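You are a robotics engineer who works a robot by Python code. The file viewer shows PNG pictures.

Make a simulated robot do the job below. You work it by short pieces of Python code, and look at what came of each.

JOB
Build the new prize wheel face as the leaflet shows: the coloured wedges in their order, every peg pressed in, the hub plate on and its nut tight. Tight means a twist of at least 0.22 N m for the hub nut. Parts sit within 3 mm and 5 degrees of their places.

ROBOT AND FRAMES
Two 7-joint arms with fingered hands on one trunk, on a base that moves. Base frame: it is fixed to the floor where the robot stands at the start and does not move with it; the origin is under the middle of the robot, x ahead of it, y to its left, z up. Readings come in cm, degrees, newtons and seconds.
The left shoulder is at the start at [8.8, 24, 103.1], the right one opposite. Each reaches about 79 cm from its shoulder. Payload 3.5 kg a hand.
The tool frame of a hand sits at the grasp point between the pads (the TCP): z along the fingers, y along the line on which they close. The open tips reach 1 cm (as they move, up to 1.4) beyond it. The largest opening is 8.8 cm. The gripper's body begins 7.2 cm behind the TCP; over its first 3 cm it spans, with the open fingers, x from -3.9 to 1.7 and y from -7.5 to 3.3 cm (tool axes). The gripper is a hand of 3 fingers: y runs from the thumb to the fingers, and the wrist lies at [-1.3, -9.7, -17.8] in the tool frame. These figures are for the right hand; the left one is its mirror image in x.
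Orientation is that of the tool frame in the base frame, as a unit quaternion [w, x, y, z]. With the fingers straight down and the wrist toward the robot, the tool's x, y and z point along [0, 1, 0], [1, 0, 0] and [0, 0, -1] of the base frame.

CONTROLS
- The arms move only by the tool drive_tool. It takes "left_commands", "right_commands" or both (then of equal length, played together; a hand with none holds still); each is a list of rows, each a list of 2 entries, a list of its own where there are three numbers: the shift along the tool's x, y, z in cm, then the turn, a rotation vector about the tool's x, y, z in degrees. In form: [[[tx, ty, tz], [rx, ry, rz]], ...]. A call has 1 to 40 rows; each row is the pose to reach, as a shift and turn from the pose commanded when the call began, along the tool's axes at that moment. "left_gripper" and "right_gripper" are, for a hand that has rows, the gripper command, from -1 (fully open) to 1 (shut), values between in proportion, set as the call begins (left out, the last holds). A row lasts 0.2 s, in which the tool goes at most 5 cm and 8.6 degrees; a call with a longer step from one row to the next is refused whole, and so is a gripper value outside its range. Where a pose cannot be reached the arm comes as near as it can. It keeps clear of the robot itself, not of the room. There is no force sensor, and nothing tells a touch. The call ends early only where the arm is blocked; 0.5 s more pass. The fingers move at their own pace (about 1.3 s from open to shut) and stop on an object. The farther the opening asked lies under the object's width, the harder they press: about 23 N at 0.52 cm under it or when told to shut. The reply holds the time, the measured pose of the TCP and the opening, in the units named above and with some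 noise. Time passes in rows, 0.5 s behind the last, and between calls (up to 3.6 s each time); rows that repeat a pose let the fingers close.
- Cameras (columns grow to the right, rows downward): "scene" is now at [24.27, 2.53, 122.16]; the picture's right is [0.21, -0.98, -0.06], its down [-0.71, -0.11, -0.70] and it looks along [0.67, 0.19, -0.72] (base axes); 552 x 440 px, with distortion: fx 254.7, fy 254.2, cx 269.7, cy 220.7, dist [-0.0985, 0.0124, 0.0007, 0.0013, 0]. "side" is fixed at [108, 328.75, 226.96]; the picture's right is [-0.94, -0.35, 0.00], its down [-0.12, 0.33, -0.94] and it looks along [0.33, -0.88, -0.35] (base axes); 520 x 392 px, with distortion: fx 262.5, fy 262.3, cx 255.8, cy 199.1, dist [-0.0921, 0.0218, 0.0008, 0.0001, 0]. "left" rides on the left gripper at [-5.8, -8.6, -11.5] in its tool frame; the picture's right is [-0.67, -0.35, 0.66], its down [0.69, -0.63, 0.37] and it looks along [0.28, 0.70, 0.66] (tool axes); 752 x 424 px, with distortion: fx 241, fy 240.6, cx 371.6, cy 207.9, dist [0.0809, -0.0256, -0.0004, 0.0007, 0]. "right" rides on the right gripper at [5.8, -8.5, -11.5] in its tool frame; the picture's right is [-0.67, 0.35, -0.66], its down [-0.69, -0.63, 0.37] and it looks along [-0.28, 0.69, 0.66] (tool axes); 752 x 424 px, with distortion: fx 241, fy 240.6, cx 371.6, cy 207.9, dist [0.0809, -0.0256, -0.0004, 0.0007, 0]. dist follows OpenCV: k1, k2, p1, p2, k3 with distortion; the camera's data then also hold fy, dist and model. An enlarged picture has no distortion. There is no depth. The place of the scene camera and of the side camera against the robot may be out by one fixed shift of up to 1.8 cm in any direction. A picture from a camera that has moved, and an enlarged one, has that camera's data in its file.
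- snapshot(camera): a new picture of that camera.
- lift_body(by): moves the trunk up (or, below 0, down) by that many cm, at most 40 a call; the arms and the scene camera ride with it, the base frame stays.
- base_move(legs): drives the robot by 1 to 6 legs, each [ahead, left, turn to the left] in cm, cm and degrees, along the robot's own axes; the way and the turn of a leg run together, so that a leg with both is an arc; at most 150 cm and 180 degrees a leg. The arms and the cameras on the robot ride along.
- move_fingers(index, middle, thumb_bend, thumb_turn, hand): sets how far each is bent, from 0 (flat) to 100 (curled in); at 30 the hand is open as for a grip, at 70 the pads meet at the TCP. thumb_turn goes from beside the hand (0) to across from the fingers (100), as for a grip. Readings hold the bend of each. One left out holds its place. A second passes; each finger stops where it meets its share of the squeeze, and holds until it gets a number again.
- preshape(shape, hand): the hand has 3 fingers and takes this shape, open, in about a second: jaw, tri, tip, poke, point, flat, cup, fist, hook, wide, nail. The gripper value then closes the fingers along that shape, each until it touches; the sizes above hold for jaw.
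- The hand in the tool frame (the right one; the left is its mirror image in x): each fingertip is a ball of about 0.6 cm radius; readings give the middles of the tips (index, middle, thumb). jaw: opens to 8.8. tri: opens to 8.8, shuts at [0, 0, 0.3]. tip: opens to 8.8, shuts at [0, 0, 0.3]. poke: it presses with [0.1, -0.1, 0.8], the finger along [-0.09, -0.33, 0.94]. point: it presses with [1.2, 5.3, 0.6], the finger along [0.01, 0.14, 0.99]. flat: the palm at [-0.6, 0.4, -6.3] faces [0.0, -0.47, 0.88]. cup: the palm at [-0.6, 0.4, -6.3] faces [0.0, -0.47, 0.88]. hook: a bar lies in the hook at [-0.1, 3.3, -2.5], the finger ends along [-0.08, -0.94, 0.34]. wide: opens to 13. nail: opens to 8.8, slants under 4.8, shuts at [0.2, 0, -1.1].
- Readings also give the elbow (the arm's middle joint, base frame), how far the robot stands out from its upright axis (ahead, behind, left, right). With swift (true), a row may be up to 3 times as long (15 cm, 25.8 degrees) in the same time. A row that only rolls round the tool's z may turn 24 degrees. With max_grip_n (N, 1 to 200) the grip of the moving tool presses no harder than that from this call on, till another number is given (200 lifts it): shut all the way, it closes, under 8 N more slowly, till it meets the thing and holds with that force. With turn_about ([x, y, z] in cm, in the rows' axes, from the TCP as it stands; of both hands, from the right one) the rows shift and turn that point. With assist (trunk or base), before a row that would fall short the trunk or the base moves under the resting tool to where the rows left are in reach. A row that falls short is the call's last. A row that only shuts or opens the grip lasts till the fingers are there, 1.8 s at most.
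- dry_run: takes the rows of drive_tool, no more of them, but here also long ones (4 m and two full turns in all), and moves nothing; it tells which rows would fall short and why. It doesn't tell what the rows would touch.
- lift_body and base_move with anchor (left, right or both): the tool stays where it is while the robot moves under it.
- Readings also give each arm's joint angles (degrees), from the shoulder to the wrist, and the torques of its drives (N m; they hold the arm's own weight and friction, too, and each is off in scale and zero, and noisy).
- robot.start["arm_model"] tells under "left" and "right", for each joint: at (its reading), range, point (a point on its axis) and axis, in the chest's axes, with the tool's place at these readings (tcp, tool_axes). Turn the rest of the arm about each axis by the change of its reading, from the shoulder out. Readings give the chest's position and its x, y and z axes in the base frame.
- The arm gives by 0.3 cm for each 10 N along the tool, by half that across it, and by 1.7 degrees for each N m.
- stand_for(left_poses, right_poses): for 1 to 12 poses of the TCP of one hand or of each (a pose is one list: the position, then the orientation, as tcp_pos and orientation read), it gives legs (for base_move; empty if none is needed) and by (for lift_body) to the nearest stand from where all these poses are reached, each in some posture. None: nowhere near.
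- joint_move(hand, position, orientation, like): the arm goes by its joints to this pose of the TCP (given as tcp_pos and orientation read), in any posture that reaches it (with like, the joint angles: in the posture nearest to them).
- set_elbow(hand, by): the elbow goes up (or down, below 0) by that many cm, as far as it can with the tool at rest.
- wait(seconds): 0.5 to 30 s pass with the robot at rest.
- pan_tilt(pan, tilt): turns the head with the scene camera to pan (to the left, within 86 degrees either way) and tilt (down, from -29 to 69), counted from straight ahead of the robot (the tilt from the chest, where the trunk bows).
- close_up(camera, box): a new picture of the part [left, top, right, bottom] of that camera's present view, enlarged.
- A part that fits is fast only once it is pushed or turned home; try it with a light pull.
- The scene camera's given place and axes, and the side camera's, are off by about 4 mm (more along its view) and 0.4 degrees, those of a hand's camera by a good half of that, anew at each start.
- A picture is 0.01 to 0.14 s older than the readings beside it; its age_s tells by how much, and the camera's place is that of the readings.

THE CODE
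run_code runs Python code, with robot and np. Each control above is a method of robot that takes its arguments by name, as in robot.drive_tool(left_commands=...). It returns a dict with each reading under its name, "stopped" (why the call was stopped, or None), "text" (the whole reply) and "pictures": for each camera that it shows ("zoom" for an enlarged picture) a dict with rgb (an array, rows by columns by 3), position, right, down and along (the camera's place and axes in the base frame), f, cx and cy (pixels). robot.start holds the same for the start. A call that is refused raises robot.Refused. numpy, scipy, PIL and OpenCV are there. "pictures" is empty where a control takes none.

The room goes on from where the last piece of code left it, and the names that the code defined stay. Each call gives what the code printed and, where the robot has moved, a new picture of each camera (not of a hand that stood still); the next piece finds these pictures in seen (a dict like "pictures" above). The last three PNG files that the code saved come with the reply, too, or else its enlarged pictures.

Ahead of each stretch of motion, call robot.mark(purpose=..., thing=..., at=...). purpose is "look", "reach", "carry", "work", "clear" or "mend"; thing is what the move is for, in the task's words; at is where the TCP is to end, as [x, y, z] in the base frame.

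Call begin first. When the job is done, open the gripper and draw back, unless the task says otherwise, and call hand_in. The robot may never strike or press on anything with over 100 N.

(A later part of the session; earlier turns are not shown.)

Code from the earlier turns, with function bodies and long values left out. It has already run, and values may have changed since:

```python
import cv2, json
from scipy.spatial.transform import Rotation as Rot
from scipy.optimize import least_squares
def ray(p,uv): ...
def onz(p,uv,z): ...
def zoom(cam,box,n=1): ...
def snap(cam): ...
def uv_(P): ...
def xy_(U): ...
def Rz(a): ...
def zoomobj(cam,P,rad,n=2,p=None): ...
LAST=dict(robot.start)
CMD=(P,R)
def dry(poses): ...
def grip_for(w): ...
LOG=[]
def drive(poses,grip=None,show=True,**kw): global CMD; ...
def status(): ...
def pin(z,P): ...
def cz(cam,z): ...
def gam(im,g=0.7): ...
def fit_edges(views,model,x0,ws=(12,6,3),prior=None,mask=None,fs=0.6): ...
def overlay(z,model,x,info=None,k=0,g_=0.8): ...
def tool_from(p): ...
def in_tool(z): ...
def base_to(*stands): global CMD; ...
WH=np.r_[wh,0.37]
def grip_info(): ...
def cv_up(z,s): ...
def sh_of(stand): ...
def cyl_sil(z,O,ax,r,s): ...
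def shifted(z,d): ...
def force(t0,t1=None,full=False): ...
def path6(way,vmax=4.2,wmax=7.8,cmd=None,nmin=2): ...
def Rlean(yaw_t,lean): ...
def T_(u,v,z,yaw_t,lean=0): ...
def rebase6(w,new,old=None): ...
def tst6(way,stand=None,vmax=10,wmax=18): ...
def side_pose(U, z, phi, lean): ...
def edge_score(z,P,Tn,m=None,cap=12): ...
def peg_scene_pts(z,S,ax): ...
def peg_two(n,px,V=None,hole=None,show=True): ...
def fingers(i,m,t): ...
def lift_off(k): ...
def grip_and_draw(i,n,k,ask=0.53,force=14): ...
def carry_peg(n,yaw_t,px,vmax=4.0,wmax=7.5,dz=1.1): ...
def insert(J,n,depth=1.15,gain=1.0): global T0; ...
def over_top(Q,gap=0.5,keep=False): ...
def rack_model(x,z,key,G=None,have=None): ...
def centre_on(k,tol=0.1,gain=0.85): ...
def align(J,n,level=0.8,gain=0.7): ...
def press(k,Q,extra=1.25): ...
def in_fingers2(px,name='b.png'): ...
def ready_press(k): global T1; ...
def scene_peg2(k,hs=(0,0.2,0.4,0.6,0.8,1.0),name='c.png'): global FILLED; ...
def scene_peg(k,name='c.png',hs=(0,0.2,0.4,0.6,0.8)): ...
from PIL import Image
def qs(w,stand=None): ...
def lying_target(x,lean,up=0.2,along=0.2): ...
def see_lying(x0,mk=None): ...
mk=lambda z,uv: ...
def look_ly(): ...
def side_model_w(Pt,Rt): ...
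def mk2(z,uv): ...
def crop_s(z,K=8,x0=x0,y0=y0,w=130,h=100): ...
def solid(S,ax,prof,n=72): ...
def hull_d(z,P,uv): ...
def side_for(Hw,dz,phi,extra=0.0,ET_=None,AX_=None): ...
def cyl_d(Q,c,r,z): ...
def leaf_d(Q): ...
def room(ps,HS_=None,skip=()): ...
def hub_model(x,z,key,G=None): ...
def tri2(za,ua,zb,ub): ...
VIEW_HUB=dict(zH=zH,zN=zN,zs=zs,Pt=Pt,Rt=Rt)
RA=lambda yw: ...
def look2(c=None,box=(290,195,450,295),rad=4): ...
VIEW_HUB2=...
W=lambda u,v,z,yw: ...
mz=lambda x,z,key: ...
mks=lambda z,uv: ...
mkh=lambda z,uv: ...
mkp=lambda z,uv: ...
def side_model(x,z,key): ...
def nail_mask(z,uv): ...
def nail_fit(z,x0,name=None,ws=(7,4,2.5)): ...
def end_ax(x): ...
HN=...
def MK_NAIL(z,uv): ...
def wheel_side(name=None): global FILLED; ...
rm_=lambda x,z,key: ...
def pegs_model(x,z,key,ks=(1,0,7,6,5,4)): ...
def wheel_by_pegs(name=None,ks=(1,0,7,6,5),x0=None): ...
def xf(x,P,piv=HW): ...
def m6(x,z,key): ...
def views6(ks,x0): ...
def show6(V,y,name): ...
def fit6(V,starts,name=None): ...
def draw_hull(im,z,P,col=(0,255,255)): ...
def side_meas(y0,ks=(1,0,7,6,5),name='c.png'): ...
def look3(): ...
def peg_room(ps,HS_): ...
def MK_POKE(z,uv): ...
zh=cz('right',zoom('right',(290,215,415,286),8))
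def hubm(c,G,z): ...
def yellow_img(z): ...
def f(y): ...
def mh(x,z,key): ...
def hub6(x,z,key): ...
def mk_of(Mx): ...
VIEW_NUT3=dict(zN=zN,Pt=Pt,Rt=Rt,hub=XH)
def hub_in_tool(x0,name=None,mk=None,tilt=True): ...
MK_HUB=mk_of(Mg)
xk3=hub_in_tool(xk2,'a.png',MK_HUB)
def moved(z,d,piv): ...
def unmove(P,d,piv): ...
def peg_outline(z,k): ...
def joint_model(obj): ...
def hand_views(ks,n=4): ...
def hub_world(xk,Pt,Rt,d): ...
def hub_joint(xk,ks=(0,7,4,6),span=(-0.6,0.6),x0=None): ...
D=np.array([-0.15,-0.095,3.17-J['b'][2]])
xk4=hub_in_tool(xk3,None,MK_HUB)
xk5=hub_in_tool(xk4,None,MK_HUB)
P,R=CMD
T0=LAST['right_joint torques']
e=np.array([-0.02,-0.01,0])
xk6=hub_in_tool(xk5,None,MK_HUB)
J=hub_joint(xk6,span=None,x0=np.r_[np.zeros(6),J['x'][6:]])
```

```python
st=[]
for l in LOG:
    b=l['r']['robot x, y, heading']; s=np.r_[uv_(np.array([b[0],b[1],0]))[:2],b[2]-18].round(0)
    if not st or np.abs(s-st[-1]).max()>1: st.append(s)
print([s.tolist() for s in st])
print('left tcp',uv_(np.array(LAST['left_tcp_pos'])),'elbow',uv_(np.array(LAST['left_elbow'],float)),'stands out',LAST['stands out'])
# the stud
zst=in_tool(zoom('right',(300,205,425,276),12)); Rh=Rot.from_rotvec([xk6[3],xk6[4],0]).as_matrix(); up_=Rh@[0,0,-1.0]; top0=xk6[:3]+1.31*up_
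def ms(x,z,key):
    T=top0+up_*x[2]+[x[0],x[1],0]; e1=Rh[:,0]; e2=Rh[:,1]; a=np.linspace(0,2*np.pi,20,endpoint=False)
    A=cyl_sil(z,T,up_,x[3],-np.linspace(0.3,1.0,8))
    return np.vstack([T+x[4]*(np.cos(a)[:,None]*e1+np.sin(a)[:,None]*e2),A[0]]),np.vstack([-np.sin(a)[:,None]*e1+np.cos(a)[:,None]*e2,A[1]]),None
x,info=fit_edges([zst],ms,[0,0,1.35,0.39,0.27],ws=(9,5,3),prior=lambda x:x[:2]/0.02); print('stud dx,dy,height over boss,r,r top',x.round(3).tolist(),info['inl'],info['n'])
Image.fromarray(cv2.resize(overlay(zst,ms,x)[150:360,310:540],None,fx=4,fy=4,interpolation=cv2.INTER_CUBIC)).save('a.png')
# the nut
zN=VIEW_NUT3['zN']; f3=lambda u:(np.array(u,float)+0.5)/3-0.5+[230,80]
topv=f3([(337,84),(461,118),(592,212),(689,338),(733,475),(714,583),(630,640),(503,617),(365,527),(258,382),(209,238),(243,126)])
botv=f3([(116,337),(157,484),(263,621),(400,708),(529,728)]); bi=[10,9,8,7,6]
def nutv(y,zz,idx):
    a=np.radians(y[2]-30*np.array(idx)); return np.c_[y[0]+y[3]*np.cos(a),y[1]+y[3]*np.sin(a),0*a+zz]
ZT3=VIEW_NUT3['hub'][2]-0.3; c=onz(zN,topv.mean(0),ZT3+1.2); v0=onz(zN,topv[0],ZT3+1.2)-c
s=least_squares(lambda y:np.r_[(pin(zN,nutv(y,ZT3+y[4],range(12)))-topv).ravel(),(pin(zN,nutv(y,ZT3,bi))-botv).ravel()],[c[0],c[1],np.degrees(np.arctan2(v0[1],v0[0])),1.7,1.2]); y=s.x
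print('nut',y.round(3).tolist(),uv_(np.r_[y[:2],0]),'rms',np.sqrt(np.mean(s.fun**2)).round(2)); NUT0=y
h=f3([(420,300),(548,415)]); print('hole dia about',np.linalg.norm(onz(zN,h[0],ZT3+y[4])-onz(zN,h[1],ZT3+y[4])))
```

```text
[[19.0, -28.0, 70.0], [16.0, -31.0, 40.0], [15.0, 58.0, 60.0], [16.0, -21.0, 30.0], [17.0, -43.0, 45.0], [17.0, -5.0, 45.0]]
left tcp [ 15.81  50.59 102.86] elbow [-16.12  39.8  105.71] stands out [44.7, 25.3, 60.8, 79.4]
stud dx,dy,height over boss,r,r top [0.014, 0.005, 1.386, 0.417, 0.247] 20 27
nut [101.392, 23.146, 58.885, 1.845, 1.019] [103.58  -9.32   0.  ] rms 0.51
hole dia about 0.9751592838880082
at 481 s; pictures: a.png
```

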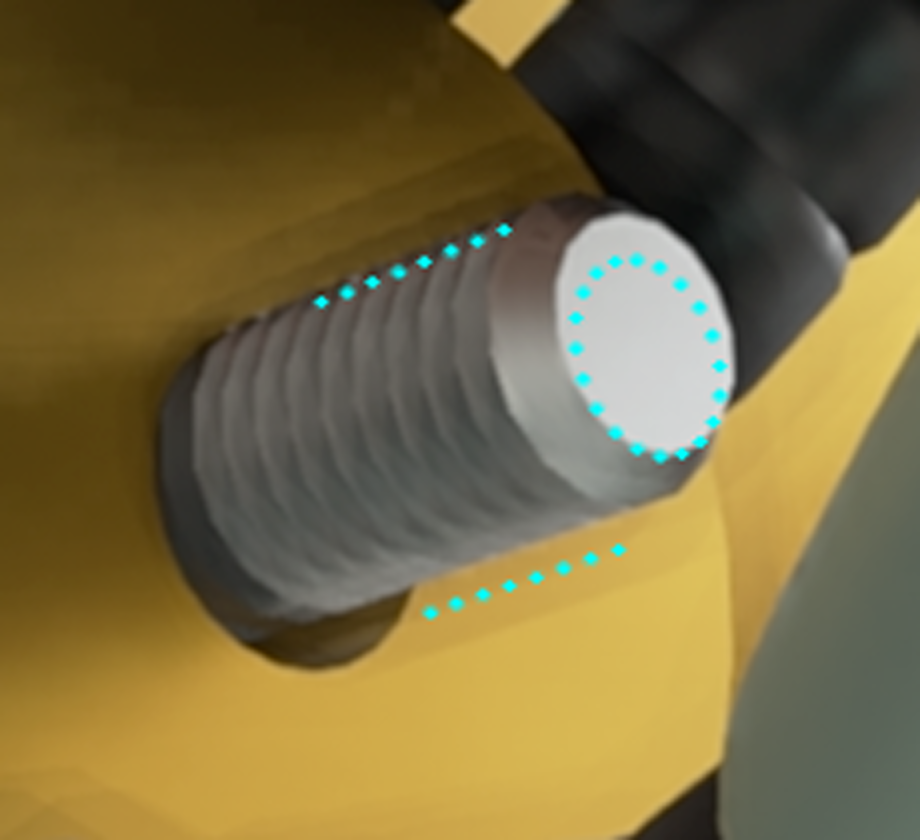

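```python
zsn=cz('scene',zoomobj('scene',np.array([101,23,77.0]),3,12)); z4=cv_up(zsn,6); c_=pin(z4,[100.5,23.3,77.2])[0].astype(int); Image.fromarray(gam(z4['rgb'],0.75)[c_[1]-300:c_[1]+300,c_[0]-350:c_[0]+350]).save('b.png'); ON=c_-[350,300]
z1=VIEW_HUB['zN']; z2_=VIEW_HUB2['zN']
Image.fromarray(np.hstack([gam(z1['rgb'],0.7)[60:360,230:530],gam(z2_['rgb'],0.7)[60:360,230:530]])).save('c.png')
wc=uv_(np.r_[WH[:2],0])[:2]
def yaw_scan(stand,z=82.0):
    out=[]
    for yw in range(-330,61,30):
        f=qs(T_(*wc,z,yw),stand); out.append((yw,None if f is None else {k:int(v[2]) for k,v in f.items()}))
    return out
CH_P=np.array(LAST['chest position']); CH_R=np.array(LAST['chest axes']).T
for stand in [(19,-28,70),(19,-36,70)]:
    print(stand,sh_of(stand) if True else '',yaw_scan(stand))
    print('  nut',[(yw,tst6([T_(91,-30,86,-40),T_(100,-14,84,yw),T_(103,-9,77,yw)],stand)[:20]) for yw in (20,30,40,50)])
```

```text
(19, -28, 70) [ 44.56 -27.94] [(-330, {0: 11, 1: 11}), (-300, {0: 18, 1: 18}), (-270, {0: 25, 1: 25}), (-240, {0: 33, 1: 33}), (-210, {0: 33, 1: 39}), (-180, {1: 37, 0: 9}), (-150, {1: 33, 0: 0}), (-120, {0: 10, 1: 27}), (-90, {1: 20, 0: 17}), (-60, {0: 13, 1: 13}), (-30, {0: 7, 1: 7}), (0, {0: 7, 1: 7}), (30, {0: 11, 1: 11}), (60, {0: 18, 1: 18})]
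  nut [(20, 'ok'), (30, 'ok'), (40, 'F8/8 joint 1 at its '), (50, 'F9/9 joint 1 at its ')]
(19, -36, 70) [ 44.56 -35.94] [(-330, {0: 8, 1: 8}), (-300, {0: 13, 1: 13}), (-270, {0: 21, 1: 21}), (-240, {0: 29, 1: 29}), (-210, {0: 18, 1: 37}), (-180, {1: 37, 0: 3}), (-150, {1: 38, 0: 4}), (-120, {0: 15, 1: 33}), (-90, {1: 27, 0: 12}), (-60, {0: 18, 1: 20}), (-30, {0: 12, 1: 12}), (0, {0: 8, 1: 8}), (30, {0: 8, 1: 8}), (60, {0: 13, 1: 13})]
  nut [(20, 'ok'), (30, 'ok'), (40, 'F7/8 joint 7 at its '), (50, 'F7/9 joint 7 at its ')]
at 481 s; pictures: scene, side, b.png, c.png
```

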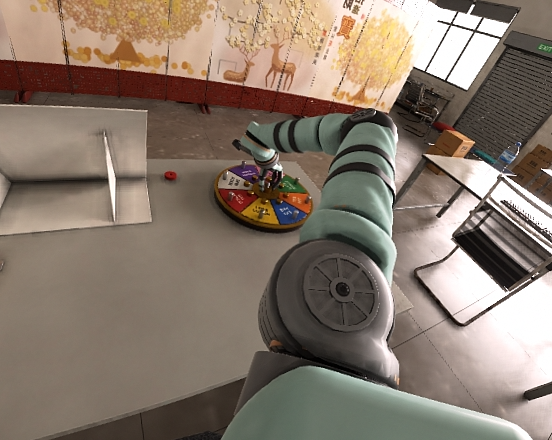

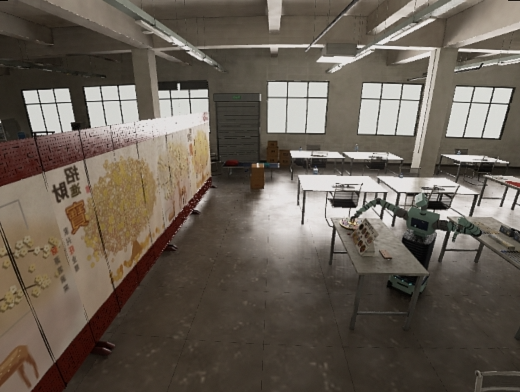

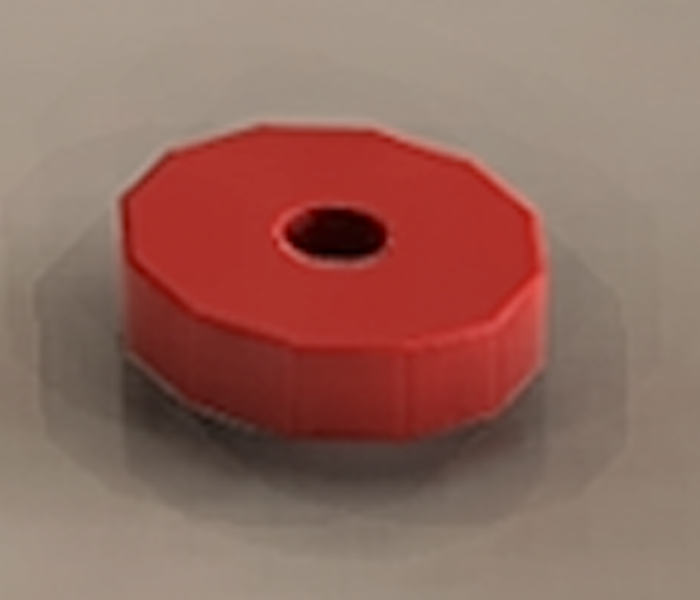

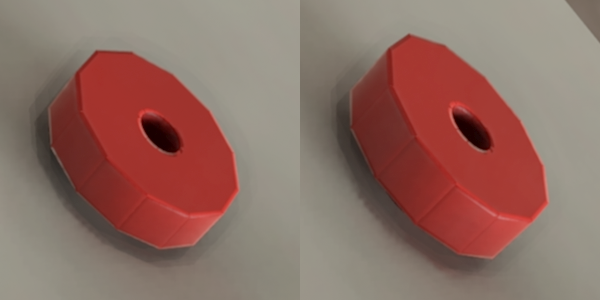

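```python
obs=[(z1,np.array([160,131.])+[230,60]),(z2_,np.array([172,126.])+[230,60]),(zN,f3((484,360))),(shifted(z4,np.array([-0.1,-0.38,0.32])),ON+np.array([336,233.]))]
def tri_n(obs):
    A=0;b=0
    for z,u in obs:
        r=ray(z,u)[0]; M_=np.eye(3)-np.outer(r,r); A=A+M_; b=b+M_@np.array(z['position'])
    X=np.linalg.solve(A,b); return X,[round(float(np.linalg.norm(np.cross(X-np.array(z['position']),ray(z,u)[0]))),2) for z,u in obs]
X,e=tri_n(obs); print(X,uv_(X),e); X2,e=tri_n(obs[:3]); print(uv_(X2),e)
s=least_squares(lambda y:np.r_[(pin(zN,nutv(y,X[2],range(12)))-topv).ravel(),(pin(zN,nutv(y,X[2]-y[4],bi))-botv).ravel()],NUT0); print(s.x,uv_(np.r_[s.x[:2],0])); NUT0=np.r_[s.x,X[2]]
z=zoom('side',(335,215,422,280),16); z=cz('side',z); z6=cv_up(z,6); c_=pin(z6,X)[0].astype(int); Image.fromarray(gam(z6['rgb'],0.7)[c_[1]-200:c_[1]+200,c_[0]-250:c_[0]+250]).save('c.png')
```

```text
[100.91  23.2   77.79] [103.14  -9.12  77.79] [0.05, 0.02, 0.06, 0.08]
[103.1   -9.09  77.79] [0.05, 0.02, 0.04]
[100.8   23.22  58.88   1.79   0.99] [103.04  -9.07   0.  ]
Traceback (most recent call last):
  File "code304", line 10, in <module>
    z=zoom('side',(335,215,422,280),16); z=cz('side',z); z6=cv_up(z,6); c_=pin(z6,X)[0].astype(int); Image.fromarray(gam(z6['rgb'],0.7)[c_[1]-200:c_[1]+200,c_[0]-250:c_[0]+250]).save('c.png')
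                                           ~~^^^^^^^^^^
  File "code22", line 5, in cz
    def cz(cam,z): return corr(z,CAL[cam])
                                 ~~~^^^^^
KeyError: 'side'
at 481 s; pictures: 5650_zoom.png, 5651_zoom.png, 5652_zoom.png
```

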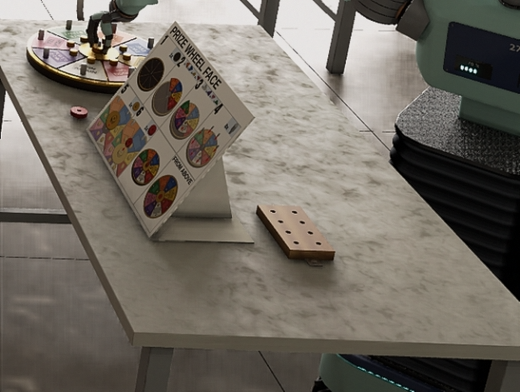

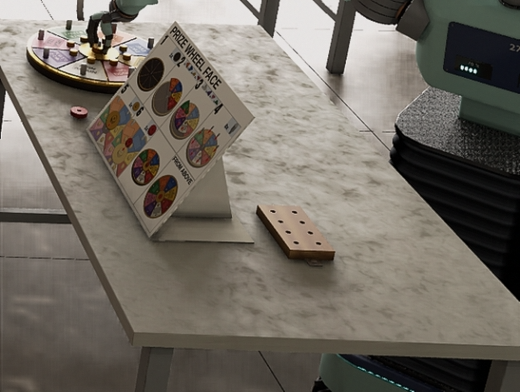

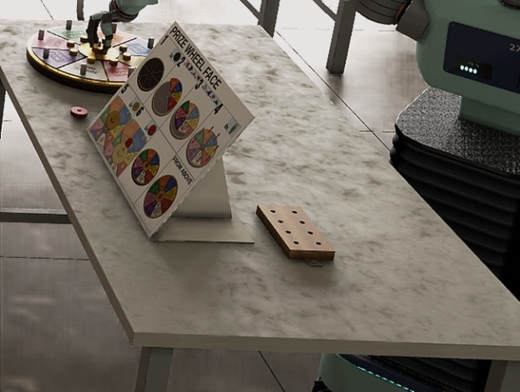

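```python
import re
def sweep(stand,y0,y1,z=82.0):
    way=[T_(91,-30,86,-40),T_(100,-14,84,25),T_(103.1,-9.1,77.3,26),T_(98,-20,85,20),T_(*wc,85,y0),T_(*wc,z,y0)]
    if stand is not None: way=[rebase6(w,stand) for w in way]
    ps=path6(way,14,24); n=len(ps); ys=np.arange(y0-20,y1-1,-20)
    for yw in ys:
        w=T_(*wc,z,yw); ps.append(rebase6(w,stand) if stand is not None else w)
    d=dry(ps[:40]); m=re.search(r'row (\d+):',d)
    return 'ok to %d'%ys[min(len(ys),40-n)-1] if d.startswith('every row') else ('fails at row %s of approach %d'%(m.group(1),n) if int(m.group(1))<=n else 'fails at yaw %d'%ys[int(m.group(1))-n-1])+' '+d[d.find('(row'):][8:75]
for stand in [(19,-24,70),(19,-28,70),(19,-32,70),(19,-36,70)]:
    for y0 in (0,15): print(stand,y0,sweep(stand,y0,-400))
Image.fromarray(zh['rgb'][:50,:50]).save('r.png')
```

```text
(19, -24, 70) 0 ok to -400
(19, -24, 70) 15 ok to -385
(19, -28, 70) 0 ok to -400
(19, -28, 70) 15 ok to -385
(19, -32, 70) 0 ok to -400
(19, -32, 70) 15 ok to -385
(19, -36, 70) 0 ok to -400
(19, -36, 70) 15 ok to -385
at 481 s; pictures: scene, side, r.png
```

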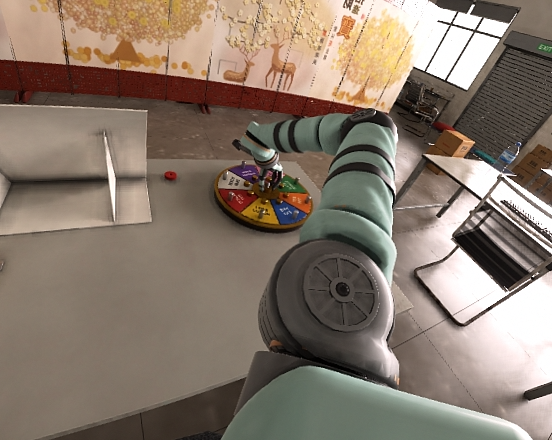

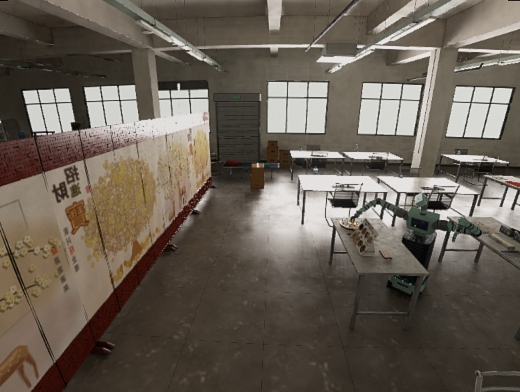

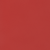

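```python
P,R=CMD
robot.mark(purpose='clear',thing='hub plate',at=[float(v) for v in P+[0,0,5.3]])
r=drive([(P+[0,0,0.1],R),(P+[0,0,0.2],R),(P+[0,0,0.7],R),(P+[0,0,2.4],R),(P+[0,0,4.4],Rlean(-68,0)),(P+[0,0,5.3],Rlean(-64,0))],grip=grip_for(4.7),max_grip_n=11,show=False); grip_info()
robot.mark(purpose='reach',thing='hub nut',at=[100.85,23.2,77.4])
r=base_to((19,-28,70)); status()
```

```text
TEXT: ["right joints allow a turn about the tool's z of: [70.0, -60.0]"]
z 85.52 cmd 85.45 w 4.62 [[0.52, 2.87, 0.35], [-1.03, 2.9, 0.28], [0.07, -2.98, 0.29]] [49.0, 49.0, 49.0, 100.0]
[] cmd [102.95   6.8   85.53] meas-cmd [-0.04  0.08  0.04] base [ 19.14 -28.15  69.8 ] w 4.62
t 485.1 tcp [102.91   6.88  85.57] uv [100.   -25.26] yaw(base) -21.1 w 4.62 base [ 19.14 -28.15  69.8 ] elbow [ 71. -39. 112.] chest z 104.08 
 q [105.3, 124.1, -114.8, 86.3, -135.6, 86.2, -105.9] tq [2.49, -0.09, 6.64, -2.35, -0.24, -0.13, 0.11] 
 tips [[0.52, 2.87, 0.35], [-1.03, 2.9, 0.28], [0.07, -2.98, 0.29]] [49.0, 49.0, 49.0, 100.0]
at 485 s; pictures: scene, right, left, side
```

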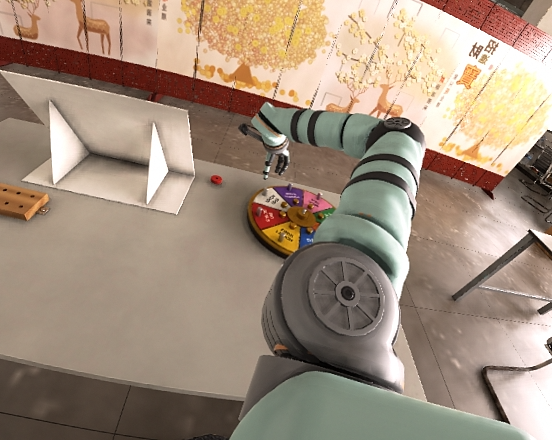

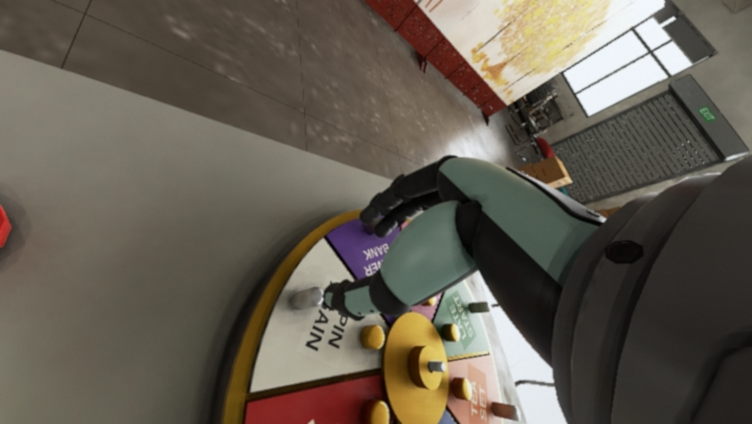

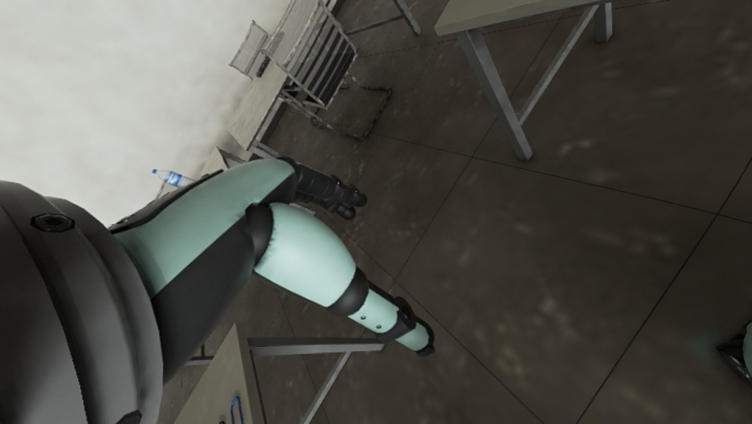

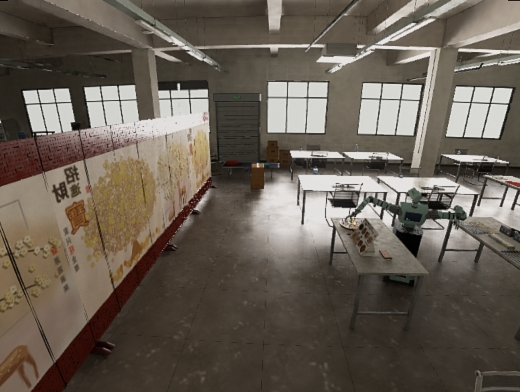

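```python
CH_P=np.array(LAST['chest position']); CH_R=np.array(LAST['chest axes']).T
NU=np.array([103.1,-9.1])
way=[T_(101.5,-18.5,84.8,-2),T_(*NU,80.6,26)]
ps=path6(way); HJ=[([0.5,3.0,0.2],0.7),([-1,3.0,0.2],0.7),([0,-3,0.2],0.7),([-0.3,4.2,-2.5],1.8)]+HN[3:]
rm=room(ps,HJ,skip=('hub',)); d=dry(ps+[T_(*NU,77.2,26)]); print(len(ps),d,{a:b[0] for a,b in rm.items()})
assert d.startswith('every row') and rm['leaf'][0]>2 and rm['pegs'][0]>1
robot.mark(purpose='reach',thing='hub nut',at=[*map(float,xy_(NU)),77.3])
r=drive(ps,grip=grip_for(4.9))
def nut_model(x,z,key):
    """x: middle of the top face, angle of a corner, [two tilts]"""
    R=(Rot.from_rotvec([x[4],x[5],0]).as_matrix() if len(x)>4 else np.eye(3))@z.get('R0',np.eye(3)); c=np.array(x[:3])
    e=R.T@(np.array(z['position'])-c); a=np.radians(x[3]+30*np.arange(13)); V=NR*np.c_[np.cos(a),np.sin(a),0*a]; P=[];Tn=[]
    if key is None:
        key=[]
        for i in range(12):
            n=(V[i]+V[i+1])/2; d=n/np.linalg.norm(n)@(e-n)/np.linalg.norm(e-n)
            if d<-0.02 or d>0.3: key.append((i,0.0))
            if d>0.08: key.append((i,-NH))
    for i,h in key:
        for t in (0.2,0.5,0.8): P.append(V[i]*(1-t)+V[i+1]*t+[0,0,h]); Tn.append((V[i+1]-V[i])/np.linalg.norm(V[i+1]-V[i]))
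    a=np.linspace(0,2*np.pi,12,endpoint=False); P+=list(NHOLE*np.c_[np.cos(a),np.sin(a),0*a]); Tn+=list(np.c_[-np.sin(a),np.cos(a),0*a])
    return c+np.array(P)@R.T,np.array(Tn)@R.T,key
NR,NH,NHOLE=1.79,0.99,0.43
p=snap('right'); Pt,Rt=tool_from(p); zN=cz('right',zoom('right',(270,225,395,296),10)); res=[]
for d in [(0,0,0),(.2,0,0),(-.2,0,0),(0,.2,0),(0,-.2,0),(0,0,.2),(0,0,-.2)]:
    x,info=fit_edges([zN],nut_model,np.r_[np.r_[xy_(NU),77.79]+d,58.9],ws=(14,8,4,2.5),mask=MK_HUB); res.append((info['inl'],x,info))
res.sort(key=lambda r:-r[0]); x=res[0][1]; print([(r[0],uv_(r[1][:3]).round(2).tolist(),round(r[1][3],1)) for r in res[:4]],res[0][2]['n'],res[0][2]['rms']); print('in tool',Rt.T@(x[:3]-Pt),'tool',uv_(Pt)); XNUT=x
Image.fromarray(overlay(zN,nut_model,x)).save('a.png')
```

```text
10 every row is in reach {'table': 3.3, 'leaf': 2.7, 'wheel': 4.9, 'knobs': 7.5, 'stud': 13.3, 'pegs': 2.9}
TEXT: ["right joints allow a turn about the tool's z of: [90.0, 0.0]"]
meas-cmd [ 0.15 -0.06  0.02] [-0.04 -0.11  0.1 ]
t 487.6 tcp [101.02  23.15  80.62] uv [103.23  -9.2 ] yaw(base) 44.1 w 4.9 base [ 19.14 -28.14  69.8 ] elbow [ 74. -30. 112.] chest z 104.01 
 q [104.5, 105.9, -128.1, 70.5, -86.2, 29.5, -155.2] tq [6.94, 1.1, 4.87, -3.48, 0.16, -0.55, 0.07] 
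 tips [[0.47, 3.03, 0.39], [-1.12, 3.0, 0.24], [0.05, -3.1, 0.37]] [48.0, 48.0, 48.0, 100.0]
[(41, [102.98, -9.09, 77.97], np.float64(59.0)), (41, [102.98, -9.09, 77.97], np.float64(59.0)), (41, [102.98, -9.09, 77.97], np.float64(59.0)), (41, [102.98, -9.09, 77.97], np.float64(59.0))] 43 0.2979430621395488
in tool [ 0.19 -0.19  2.74] tool [103.21  -9.17  80.71]
at 488 s; pictures: scene, right, side, a.png
```

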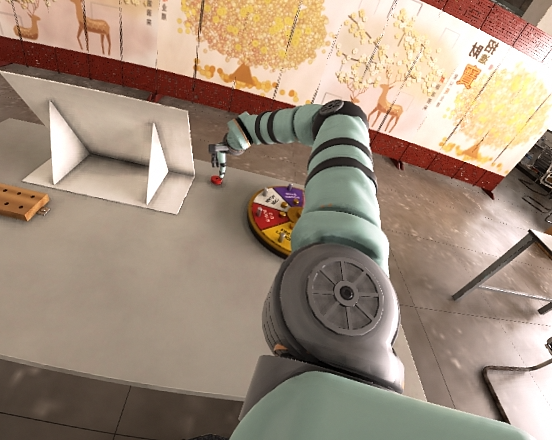

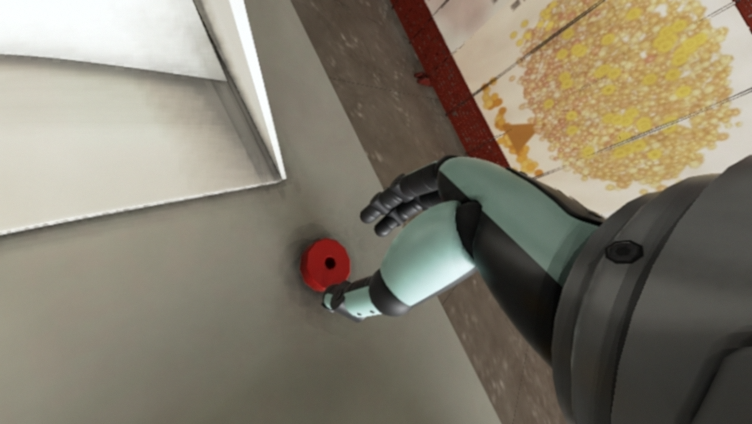

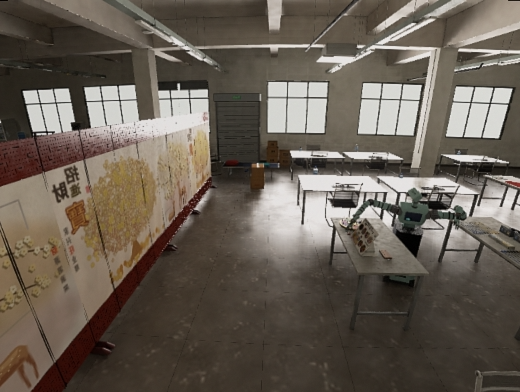

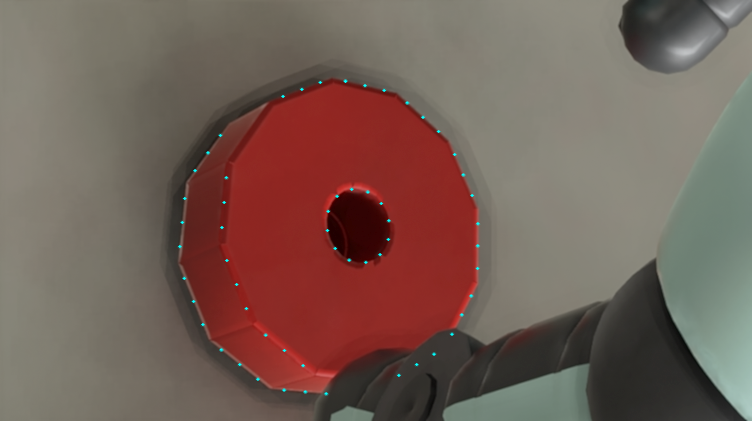

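```python
P,R=CMD; k=Rt.T@(XNUT[:3]-Pt); D=R@(k-[-0.1,0.0,-0.52])
ps=[(P+D*np.array([a_,a_,b_]),R) for a_,b_ in ((0.6,0.2),(1,0.55),(1,0.85),(1,1))]
r=drive(ps,grip=grip_for(4.5),max_grip_n=11,show=False); grip_info(); T0=LAST['right_joint torques']
def nut_in_tool(x0,name=None,mk=None,tilt=True,da=(0,)):
    zt=in_tool(zoom('right',(302,215,427,286),8)); zt['R0']=np.diag([1.,-1,-1]); res=[]; mk=mk or MK_HUB
    for a_ in da:
      for d in [(0,0,0),(.12,0,0),(-.12,0,0),(0,.12,0),(0,-.12,0),(0,0,.12),(0,0,-.12)]:
        x0_=np.array(x0,float); x0_[:3]+=d; x0_[3]+=a_
        x,info=fit_edges([zt],nut_model,x0_,ws=(12,7,4,2.5),mask=mk,prior=(lambda y:y[4:]/0.15) if len(x0_)>4 else None); res.append((info['inl']+0.1*edge_score(zt,*nut_model(x,zt,None)[:2],mk),x,info))
    res.sort(key=lambda r:-r[0]); _,x,info=res[0]; print('nut in tool',x.round(3).tolist(),info['inl'],info['n'],round(info['rms'],2))
    if name: Image.fromarray(overlay(zt,nut_model,x)).save(name)
    return x
v=np.diag([1.,-1,-1])@Rt.T@(Rz(XNUT[3])@[1,0,0]); a0=np.degrees(np.arctan2(v[1],v[0]))%30; print('corner angle in tool',a0)
xq=nut_in_tool([-0.1,0,-0.52,a0],'a.png')
```

```text
TEXT: ["right joints allow a turn about the tool's z of: [90.0, 0.0]"]
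z 77.34 cmd 77.34 w 4.51 [[0.48, 2.9, 0.39], [-0.91, 2.85, 0.33], [0.02, -2.86, 0.31]] [49.0, 50.0, 49.0, 100.0]
corner angle in tool 14.83878056635794
nut in tool [-0.161, 0.062, -0.544, 14.876] 24 25 0.24
at 489 s; pictures: scene, right, side, a.png
```

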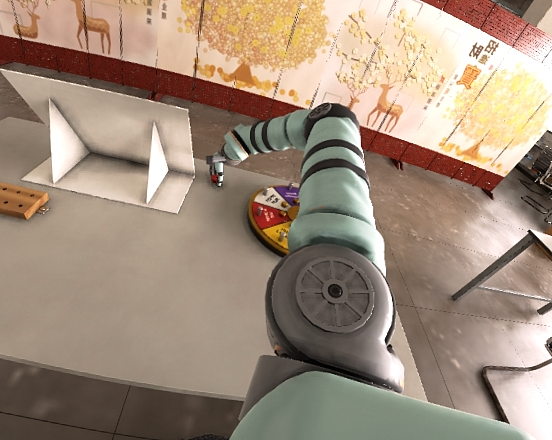

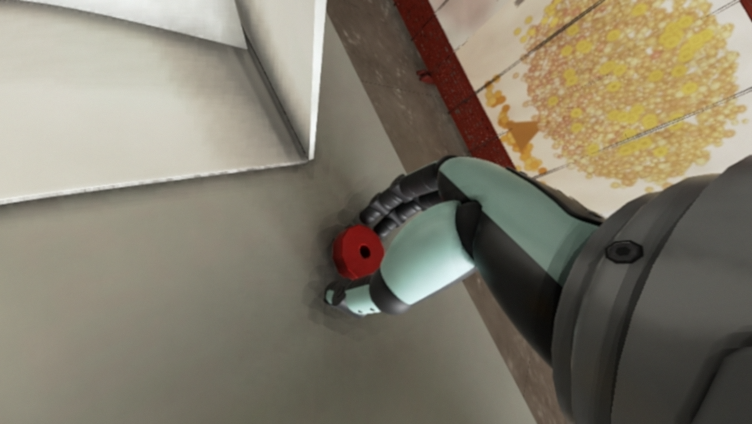

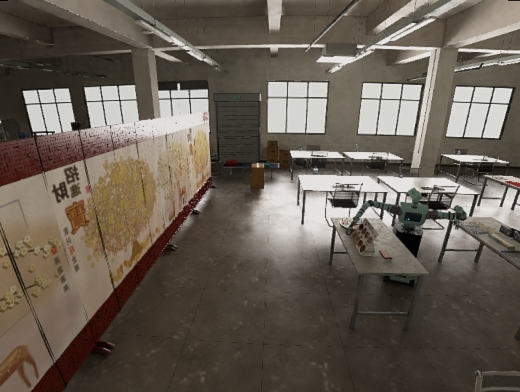

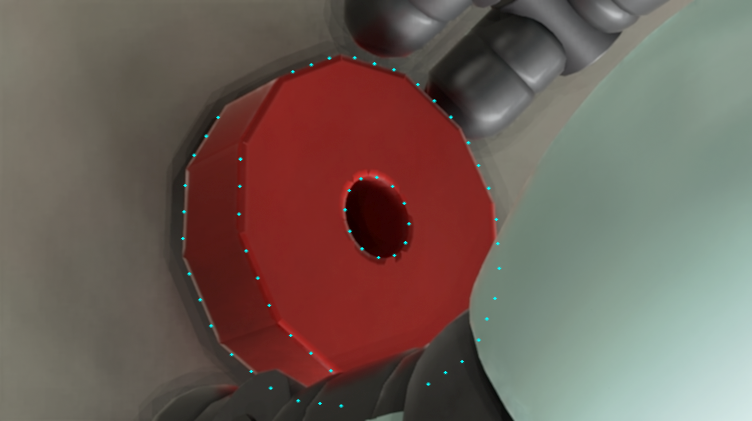

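```python
r=drive([CMD],grip=grip_for(2.3),max_grip_n=11,show=False); grip_info(); print(LAST['time_s'])
xq1=nut_in_tool(np.r_[xq,0,0],'b.png')
P,R=CMD; b=np.array([*xy_([-0.7,-0.7]),0])
robot.mark(purpose='carry',thing='hub nut',at=[float(WH[0]),float(WH[1]),83.0])
r=drive([(P+[0,0,0.2],R),(P+[0,0,0.9],R),(P+[0,0,1.8]+0.5*b,R)],show=False); grip_info(); print(LAST['time_s'])
xq2=nut_in_tool(xq1,'a.png')
```

```text
TEXT: ["right joints allow a turn about the tool's z of: [90.0, 0.0]"]
z 77.34 cmd 77.34 w 2.83 [[0.48, 1.83, 0.26], [-1.01, 1.97, 0.38], [0.02, -2.0, 0.19]] [59.0, 57.0, 57.0, 100.0]
490.1
nut in tool [-0.299, -0.016, -0.556, 15.91, 0.052, -0.0] 22 27 0.36
TEXT: ["right joints allow a turn about the tool's z of: [90.0, 0.0]"]
z 79.13 cmd 79.14 w 2.64 [[0.54, 1.81, 0.38], [-0.9, 2.01, 0.36], [0.09, -2.07, 0.27]] [59.0, 57.0, 58.0, 100.0]
491.2
nut in tool [-0.366, 0.073, -0.409, 17.87, -0.001, -0.029] 25 28 0.43
at 491 s; pictures: scene, right, side, b.png, a.png
```

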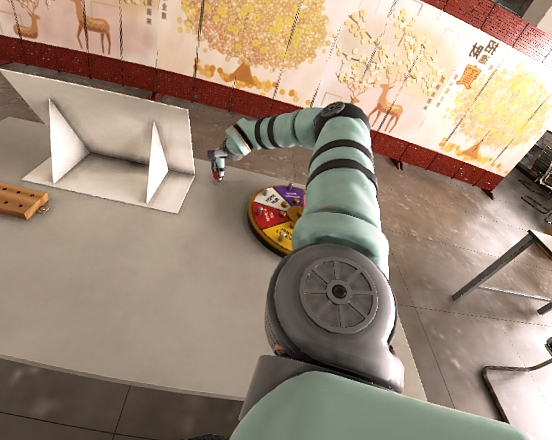

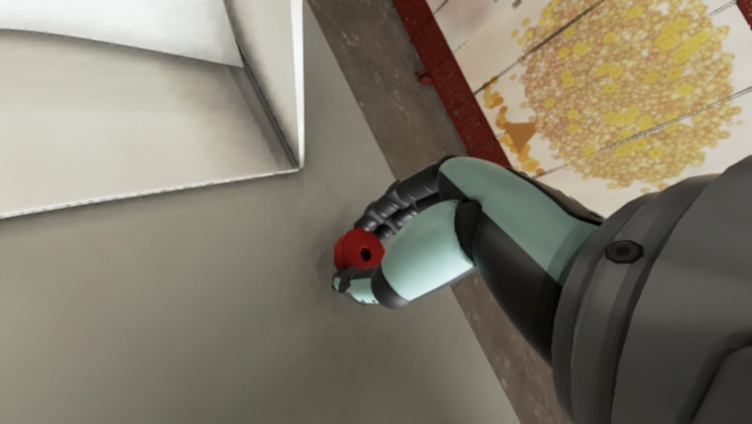

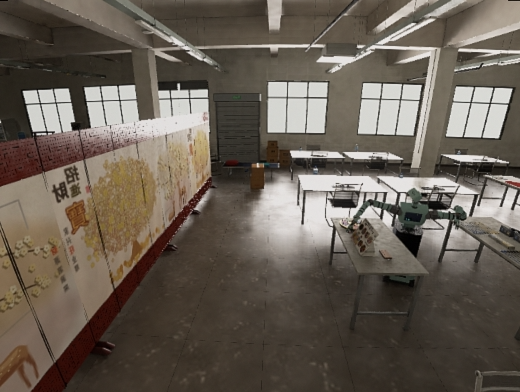

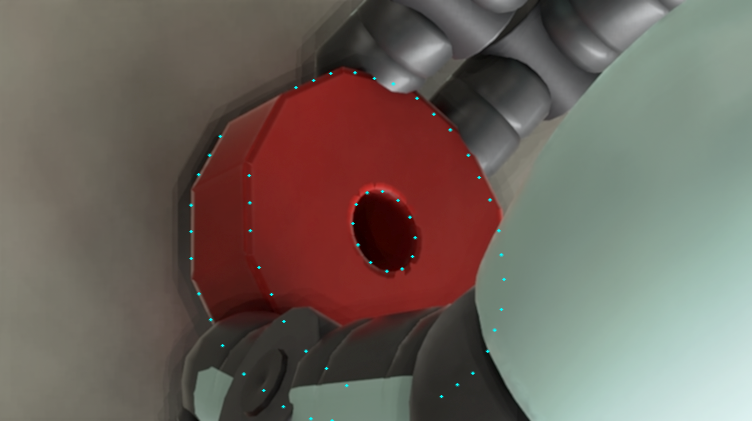

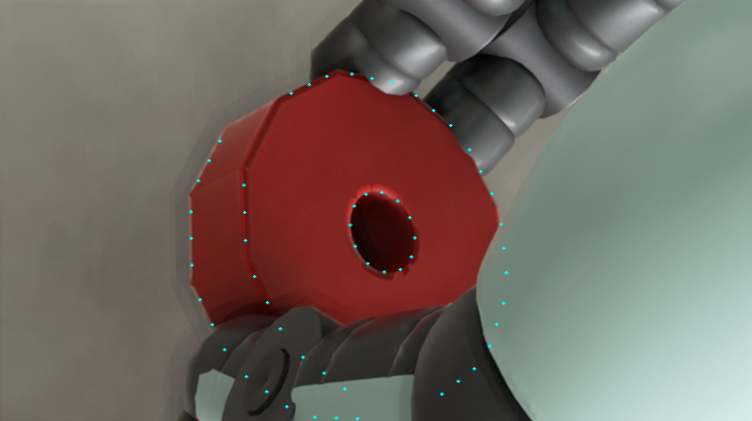

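```python
Mq=np.ones((424,752),np.uint8); cv2.fillPoly(Mq,[np.array([(352,224),(375,195),(430,160),(455,150),(752,150),(752,424),(545,424),(478,277),(405,312),(385,315),(355,322),(325,312),(328,272),(340,265),(354,264),(360,267),(378,262),(382,252),(386,247),(380,243),(372,233),(362,232),(361,226)],np.int32)],0)
MK_NUT=mk_of(Mq)
zq0=zoom('right',(302,215,427,286),8); xq2=nut_in_tool(xq2,None,MK_NUT)
way=[T_(100.5,-11.0,79.3,25),T_(98.5,-13,80.0,22)]
ps=path6(way,vmax=2.2); rm=room(ps,HJ,skip=('hub',)); print({a:b[0] for a,b in rm.items()}); d=dry(ps); print(d)
assert d.startswith('every row') and rm['leaf'][0]>2 and rm['wheel'][0]>0.8
r=drive(ps,show=False); grip_info(); print(LAST['time_s'])
xq3=nut_in_tool(xq2,'a.png',MK_NUT); zq1=zoom('right',(302,215,427,286),8)
Image.fromarray(np.dstack([zq0['rgb'][...,0],zq1['rgb'][...,0],zq1['rgb'][...,0]])).save('b.png')
```

```text
nut in tool [-0.365, 0.074, -0.41, 17.782, -0.006, -0.026] 23 28 0.57
{'table': 1.9, 'leaf': 4.1, 'wheel': 4.4, 'knobs': 12.7, 'stud': 18.5, 'pegs': 8.2}
every row is in reach
TEXT: ["right joints allow a turn about the tool's z of: [120.0, -10.0]"]
z 80.13 cmd 80.0 w 2.63 [[0.54, 1.81, 0.38], [-0.9, 2.01, 0.36], [0.09, -2.07, 0.27]] [59.0, 57.0, 58.0, 100.0]
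492.9
nut in tool [-0.375, 0.069, -0.408, 18.071, 0.001, -0.029] 23 27 0.36
at 493 s; pictures: scene, right, side, a.png, b.png
```

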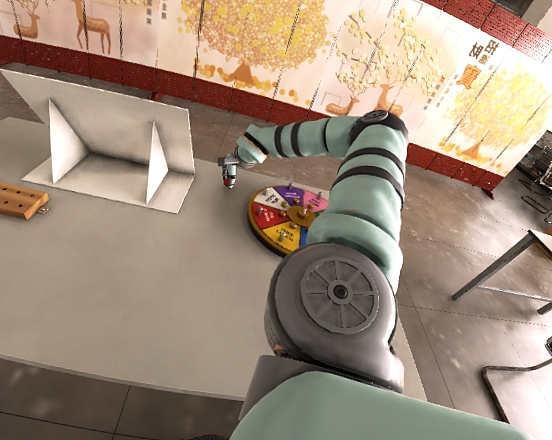

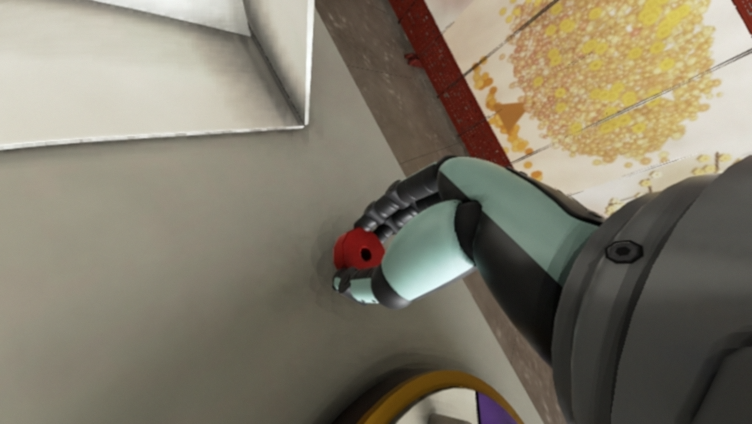

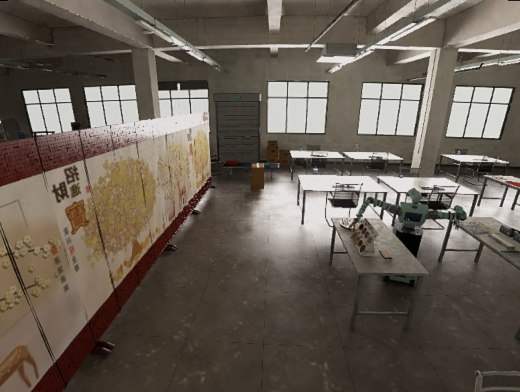

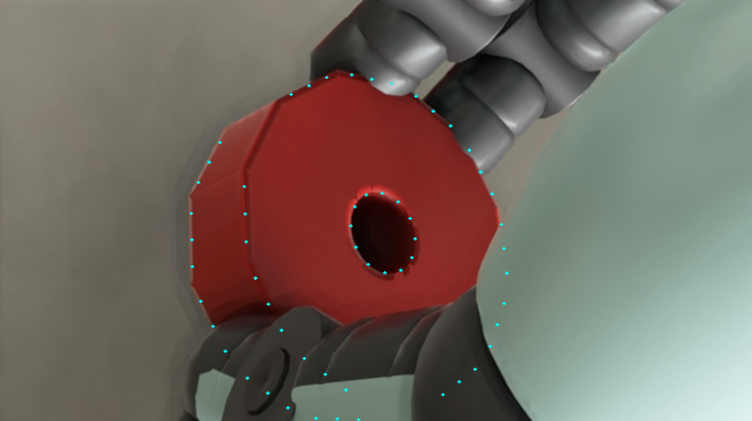

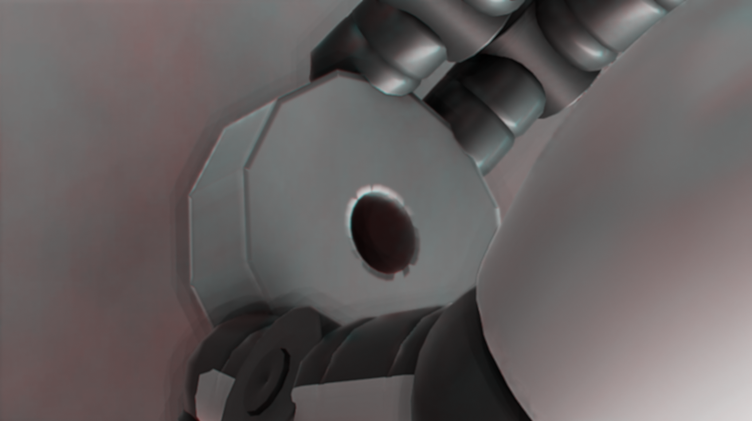

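```python
def red_contours(z,mk=None):
    im=z['rgb'].astype(np.float32); s=(im[...,0]-im[...,1])/(im[...,0]+im[...,1]+20); s=cv2.GaussianBlur(s,(0,0),0.7); lev=0.5*np.median(s[s>0.2])
    m=(s>lev).astype(np.uint8); n,lab,st,ce=cv2.connectedComponentsWithStats(m); c0=z.get('c0',np.array(im.shape[1::-1])/2)
    k=max(range(1,n),key=lambda i:st[i,4]/(1+(np.linalg.norm(ce[i]-c0)/60)**2))
    cn=max(cv2.findContours((lab==k).astype(np.uint8),cv2.RETR_EXTERNAL,cv2.CHAIN_APPROX_NONE)[0],key=len); fill=np.zeros_like(m); cv2.drawContours(fill,[cn],-1,1,-1)
    inner=cv2.erode(fill,np.ones((21,21),np.uint8))>0; r=cv2.GaussianBlur(im[...,0],(0,0),0.7); top=np.percentile(r[inner],70); lo=np.percentile(r[inner],1.5)
    d=((r<0.55*top+0.45*lo-0.1*top)&inner).astype(np.uint8); n,lab,st,ce=cv2.connectedComponentsWithStats(d); k=min(range(1,n),key=lambda i:r[lab==i].mean()+(1e3 if st[i,4]<300 else 0))
    hn=max(cv2.findContours((lab==k).astype(np.uint8),cv2.RETR_EXTERNAL,cv2.CHAIN_APPROX_NONE)[0],key=len)[:,0,:].astype(float)[::6]
    cn=cn[:,0,:].astype(float)[::8]
    if mk is not None: cn=cn[mk(z,cn)]
    return cn,hn
def nut_solid(c,R,ang,G):
    a=np.radians(ang+30*np.arange(12)); C=np.c_[np.cos(a),np.sin(a),0*a]; Rr,H,b=G[:3]
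    return c+np.vstack([C*r+[0,0,h] for r,h in ((Rr-b,0),(Rr,-b),(Rr,-H+b),(Rr-b,-H))])@R.T
def nut_hole(c,R,G):
    a=np.linspace(0,2*np.pi,60,endpoint=False); return c+np.c_[G[3]*np.cos(a),G[3]*np.sin(a),0*a-G[4]]@R.T
VN=[z1,z2_,VIEW_NUT3['zN'],zN]; CN=[]
for z in VN: CN.append(red_contours(z,(lambda z,uv:uv[:,1]<320) if z is zN else None))
def f(y):
    G=y[:5]; r=[]
    for i,(z,(cn,hn)) in enumerate(zip(VN,CN)):
        c=y[6+3*i:9+3*i]; r+=[hull_d(z,nut_solid(c,np.eye(3),y[5],G),cn)+0.5,hull_d(z,nut_hole(c,np.eye(3),G),hn)+0.5]
    C=y[6:].reshape(4,3); return np.concatenate(r+[((C-C.mean(0))/0.02).ravel()])
s=least_squares(f,np.r_[1.8,1.0,0.04,0.42,0.04,59,np.tile([100.85,23.2,77.82],4)],loss='soft_l1',x_scale=0.05); y=s.x; NG=y[:5]; print(y[:6].round(3),y[6:].reshape(4,3),np.sqrt(np.mean(s.fun**2)))
def nut_pose(x0,name=None,mk=None,da=(0,),tilt_sd=0.1):
    zt=in_tool(zoom('right',(302,215,427,286),10)); cn,hn=red_contours(zt,mk or MK_NUT); F_=np.diag([1.,-1,-1])
    def f(x):
        R=Rot.from_rotvec([x[4],x[5],0]).as_matrix()@F_; return np.r_[hull_d(zt,nut_solid(x[:3],R,x[3],NG),cn)+0.5,hull_d(zt,nut_hole(x[:3],R,NG),hn)+0.5,x[4:]/tilt_sd]
    s=min((least_squares(f,np.array(x0,float)+[0,0,0,a_,0,0],loss='cauchy',x_scale=[.05,.05,.05,1,.02,.02]) for a_ in da),key=lambda s:s.cost); x=s.x
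    R=Rot.from_rotvec([x[4],x[5],0]).as_matrix()@F_; print('nut in tool',x.round(3).tolist(),'sd',(0.7*np.sqrt(np.diag(np.linalg.inv(s.jac.T@s.jac)))).round(3).tolist(),len(cn),int((np.abs(s.fun)<1.2).sum()),len(s.fun))
    if name:
        im=gam(zt['rgb'],0.75).copy(); draw_hull(im,zt,nut_solid(x[:3],R,x[3],NG)); draw_hull(im,zt,nut_hole(x[:3],R,NG))
        for u in np.vstack([cn,hn]): cv2.circle(im,(int(u[0]),int(u[1])),1,(255,255,0),-1)
        Image.fromarray(im).save(name)
    return x
xq4=nut_pose(xq3,'a.png')
```

```text
[ 1.81  1.02  0.02  0.42  0.02 58.86] [[100.92  23.2   77.8 ]
 [100.9   23.17  77.75]
 [100.94  23.19  77.7 ]
 [100.9   23.2   77.77]] 1.1165579265585617
nut in tool [-0.391, 0.066, -0.413, 17.497, 0.02, -0.025] sd [0.008, 0.013, 0.018, 0.436, 0.006, 0.006] 41 62 76
at 493 s; pictures: a.png
```

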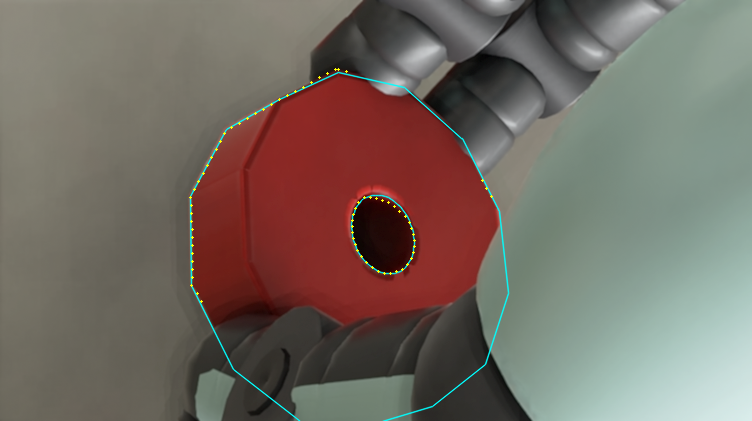

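```python
def nut_bottom(x): 
    R=Rot.from_rotvec([x[4],x[5],0]).as_matrix(); return x[:3]+R@[0,0,1.43],R@[0,0,1.0]
B,aN=nut_bottom(xq4); Y0=8
Rf=Rlean(Y0,0)@Rot.from_rotvec([-xq4[4],-xq4[5],0]).as_matrix(); STUD=np.array([WH[0],WH[1],82.19])
Pf=STUD+[0,0,1.8]-Rf@B
way=[T_(96.8,-16.5,83.4,19),T_(94.3,-23,85.2,15),(Pf,Rf)]
ps=path6(way,vmax=3.6); rm=room(ps,HJ+[([-0.4,0,0],1.9)],skip=('hub',)); print(len(ps),{a:b[0] for a,b in rm.items()}); d=dry(ps+[(Pf-[0,0,3],Rf)]); print(d)
assert d.startswith('every row') and rm['pegs'][0]>1 and rm['wheel'][0]>1
robot.mark(purpose='carry',thing='hub nut',at=[float(v) for v in Pf-[0,0,2]])
r=drive(ps); xq5=nut_pose(xq4,'a.png')
Image.fromarray(gam(zoom('right',(255,215,400,297),8)['rgb'],0.7)).save('b.png')
```

```text
9 {'table': 3.0, 'leaf': 8.0, 'wheel': 3.1, 'knobs': 2.7, 'stud': 0.9, 'pegs': 2.6}
every row is in reach
TEXT: ["right joints allow a turn about the tool's z of: [0.0, 0.0]"]
meas-cmd [ 0.01 -0.03 -0.13] [-0.35  0.16  0.15]
t 495.3 tcp [97.54 -5.97 84.89] uv [ 90.92 -35.82] yaw(base) 26.1 w 2.67 base [ 19.14 -28.14  69.8 ] elbow [ 62. -40. 124.] chest z 104.11 
 q [45.1, 146.6, -105.2, 110.5, -88.1, -3.0, -122.7] tq [-1.5, 6.28, 2.11, -4.15, 0.05, -0.22, 0.11] 
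 tips [[0.54, 1.81, 0.38], [-0.9, 2.01, 0.36], [0.02, -1.99, 0.17]] [59.0, 57.0, 57.0, 100.0]
nut in tool [-0.387, 0.039, -0.485, 17.529, 0.028, -0.004] sd [0.009, 0.015, 0.02, 0.521, 0.007, 0.007] 41 60 76
at 495 s; pictures: scene, right, side, a.png, b.png
```

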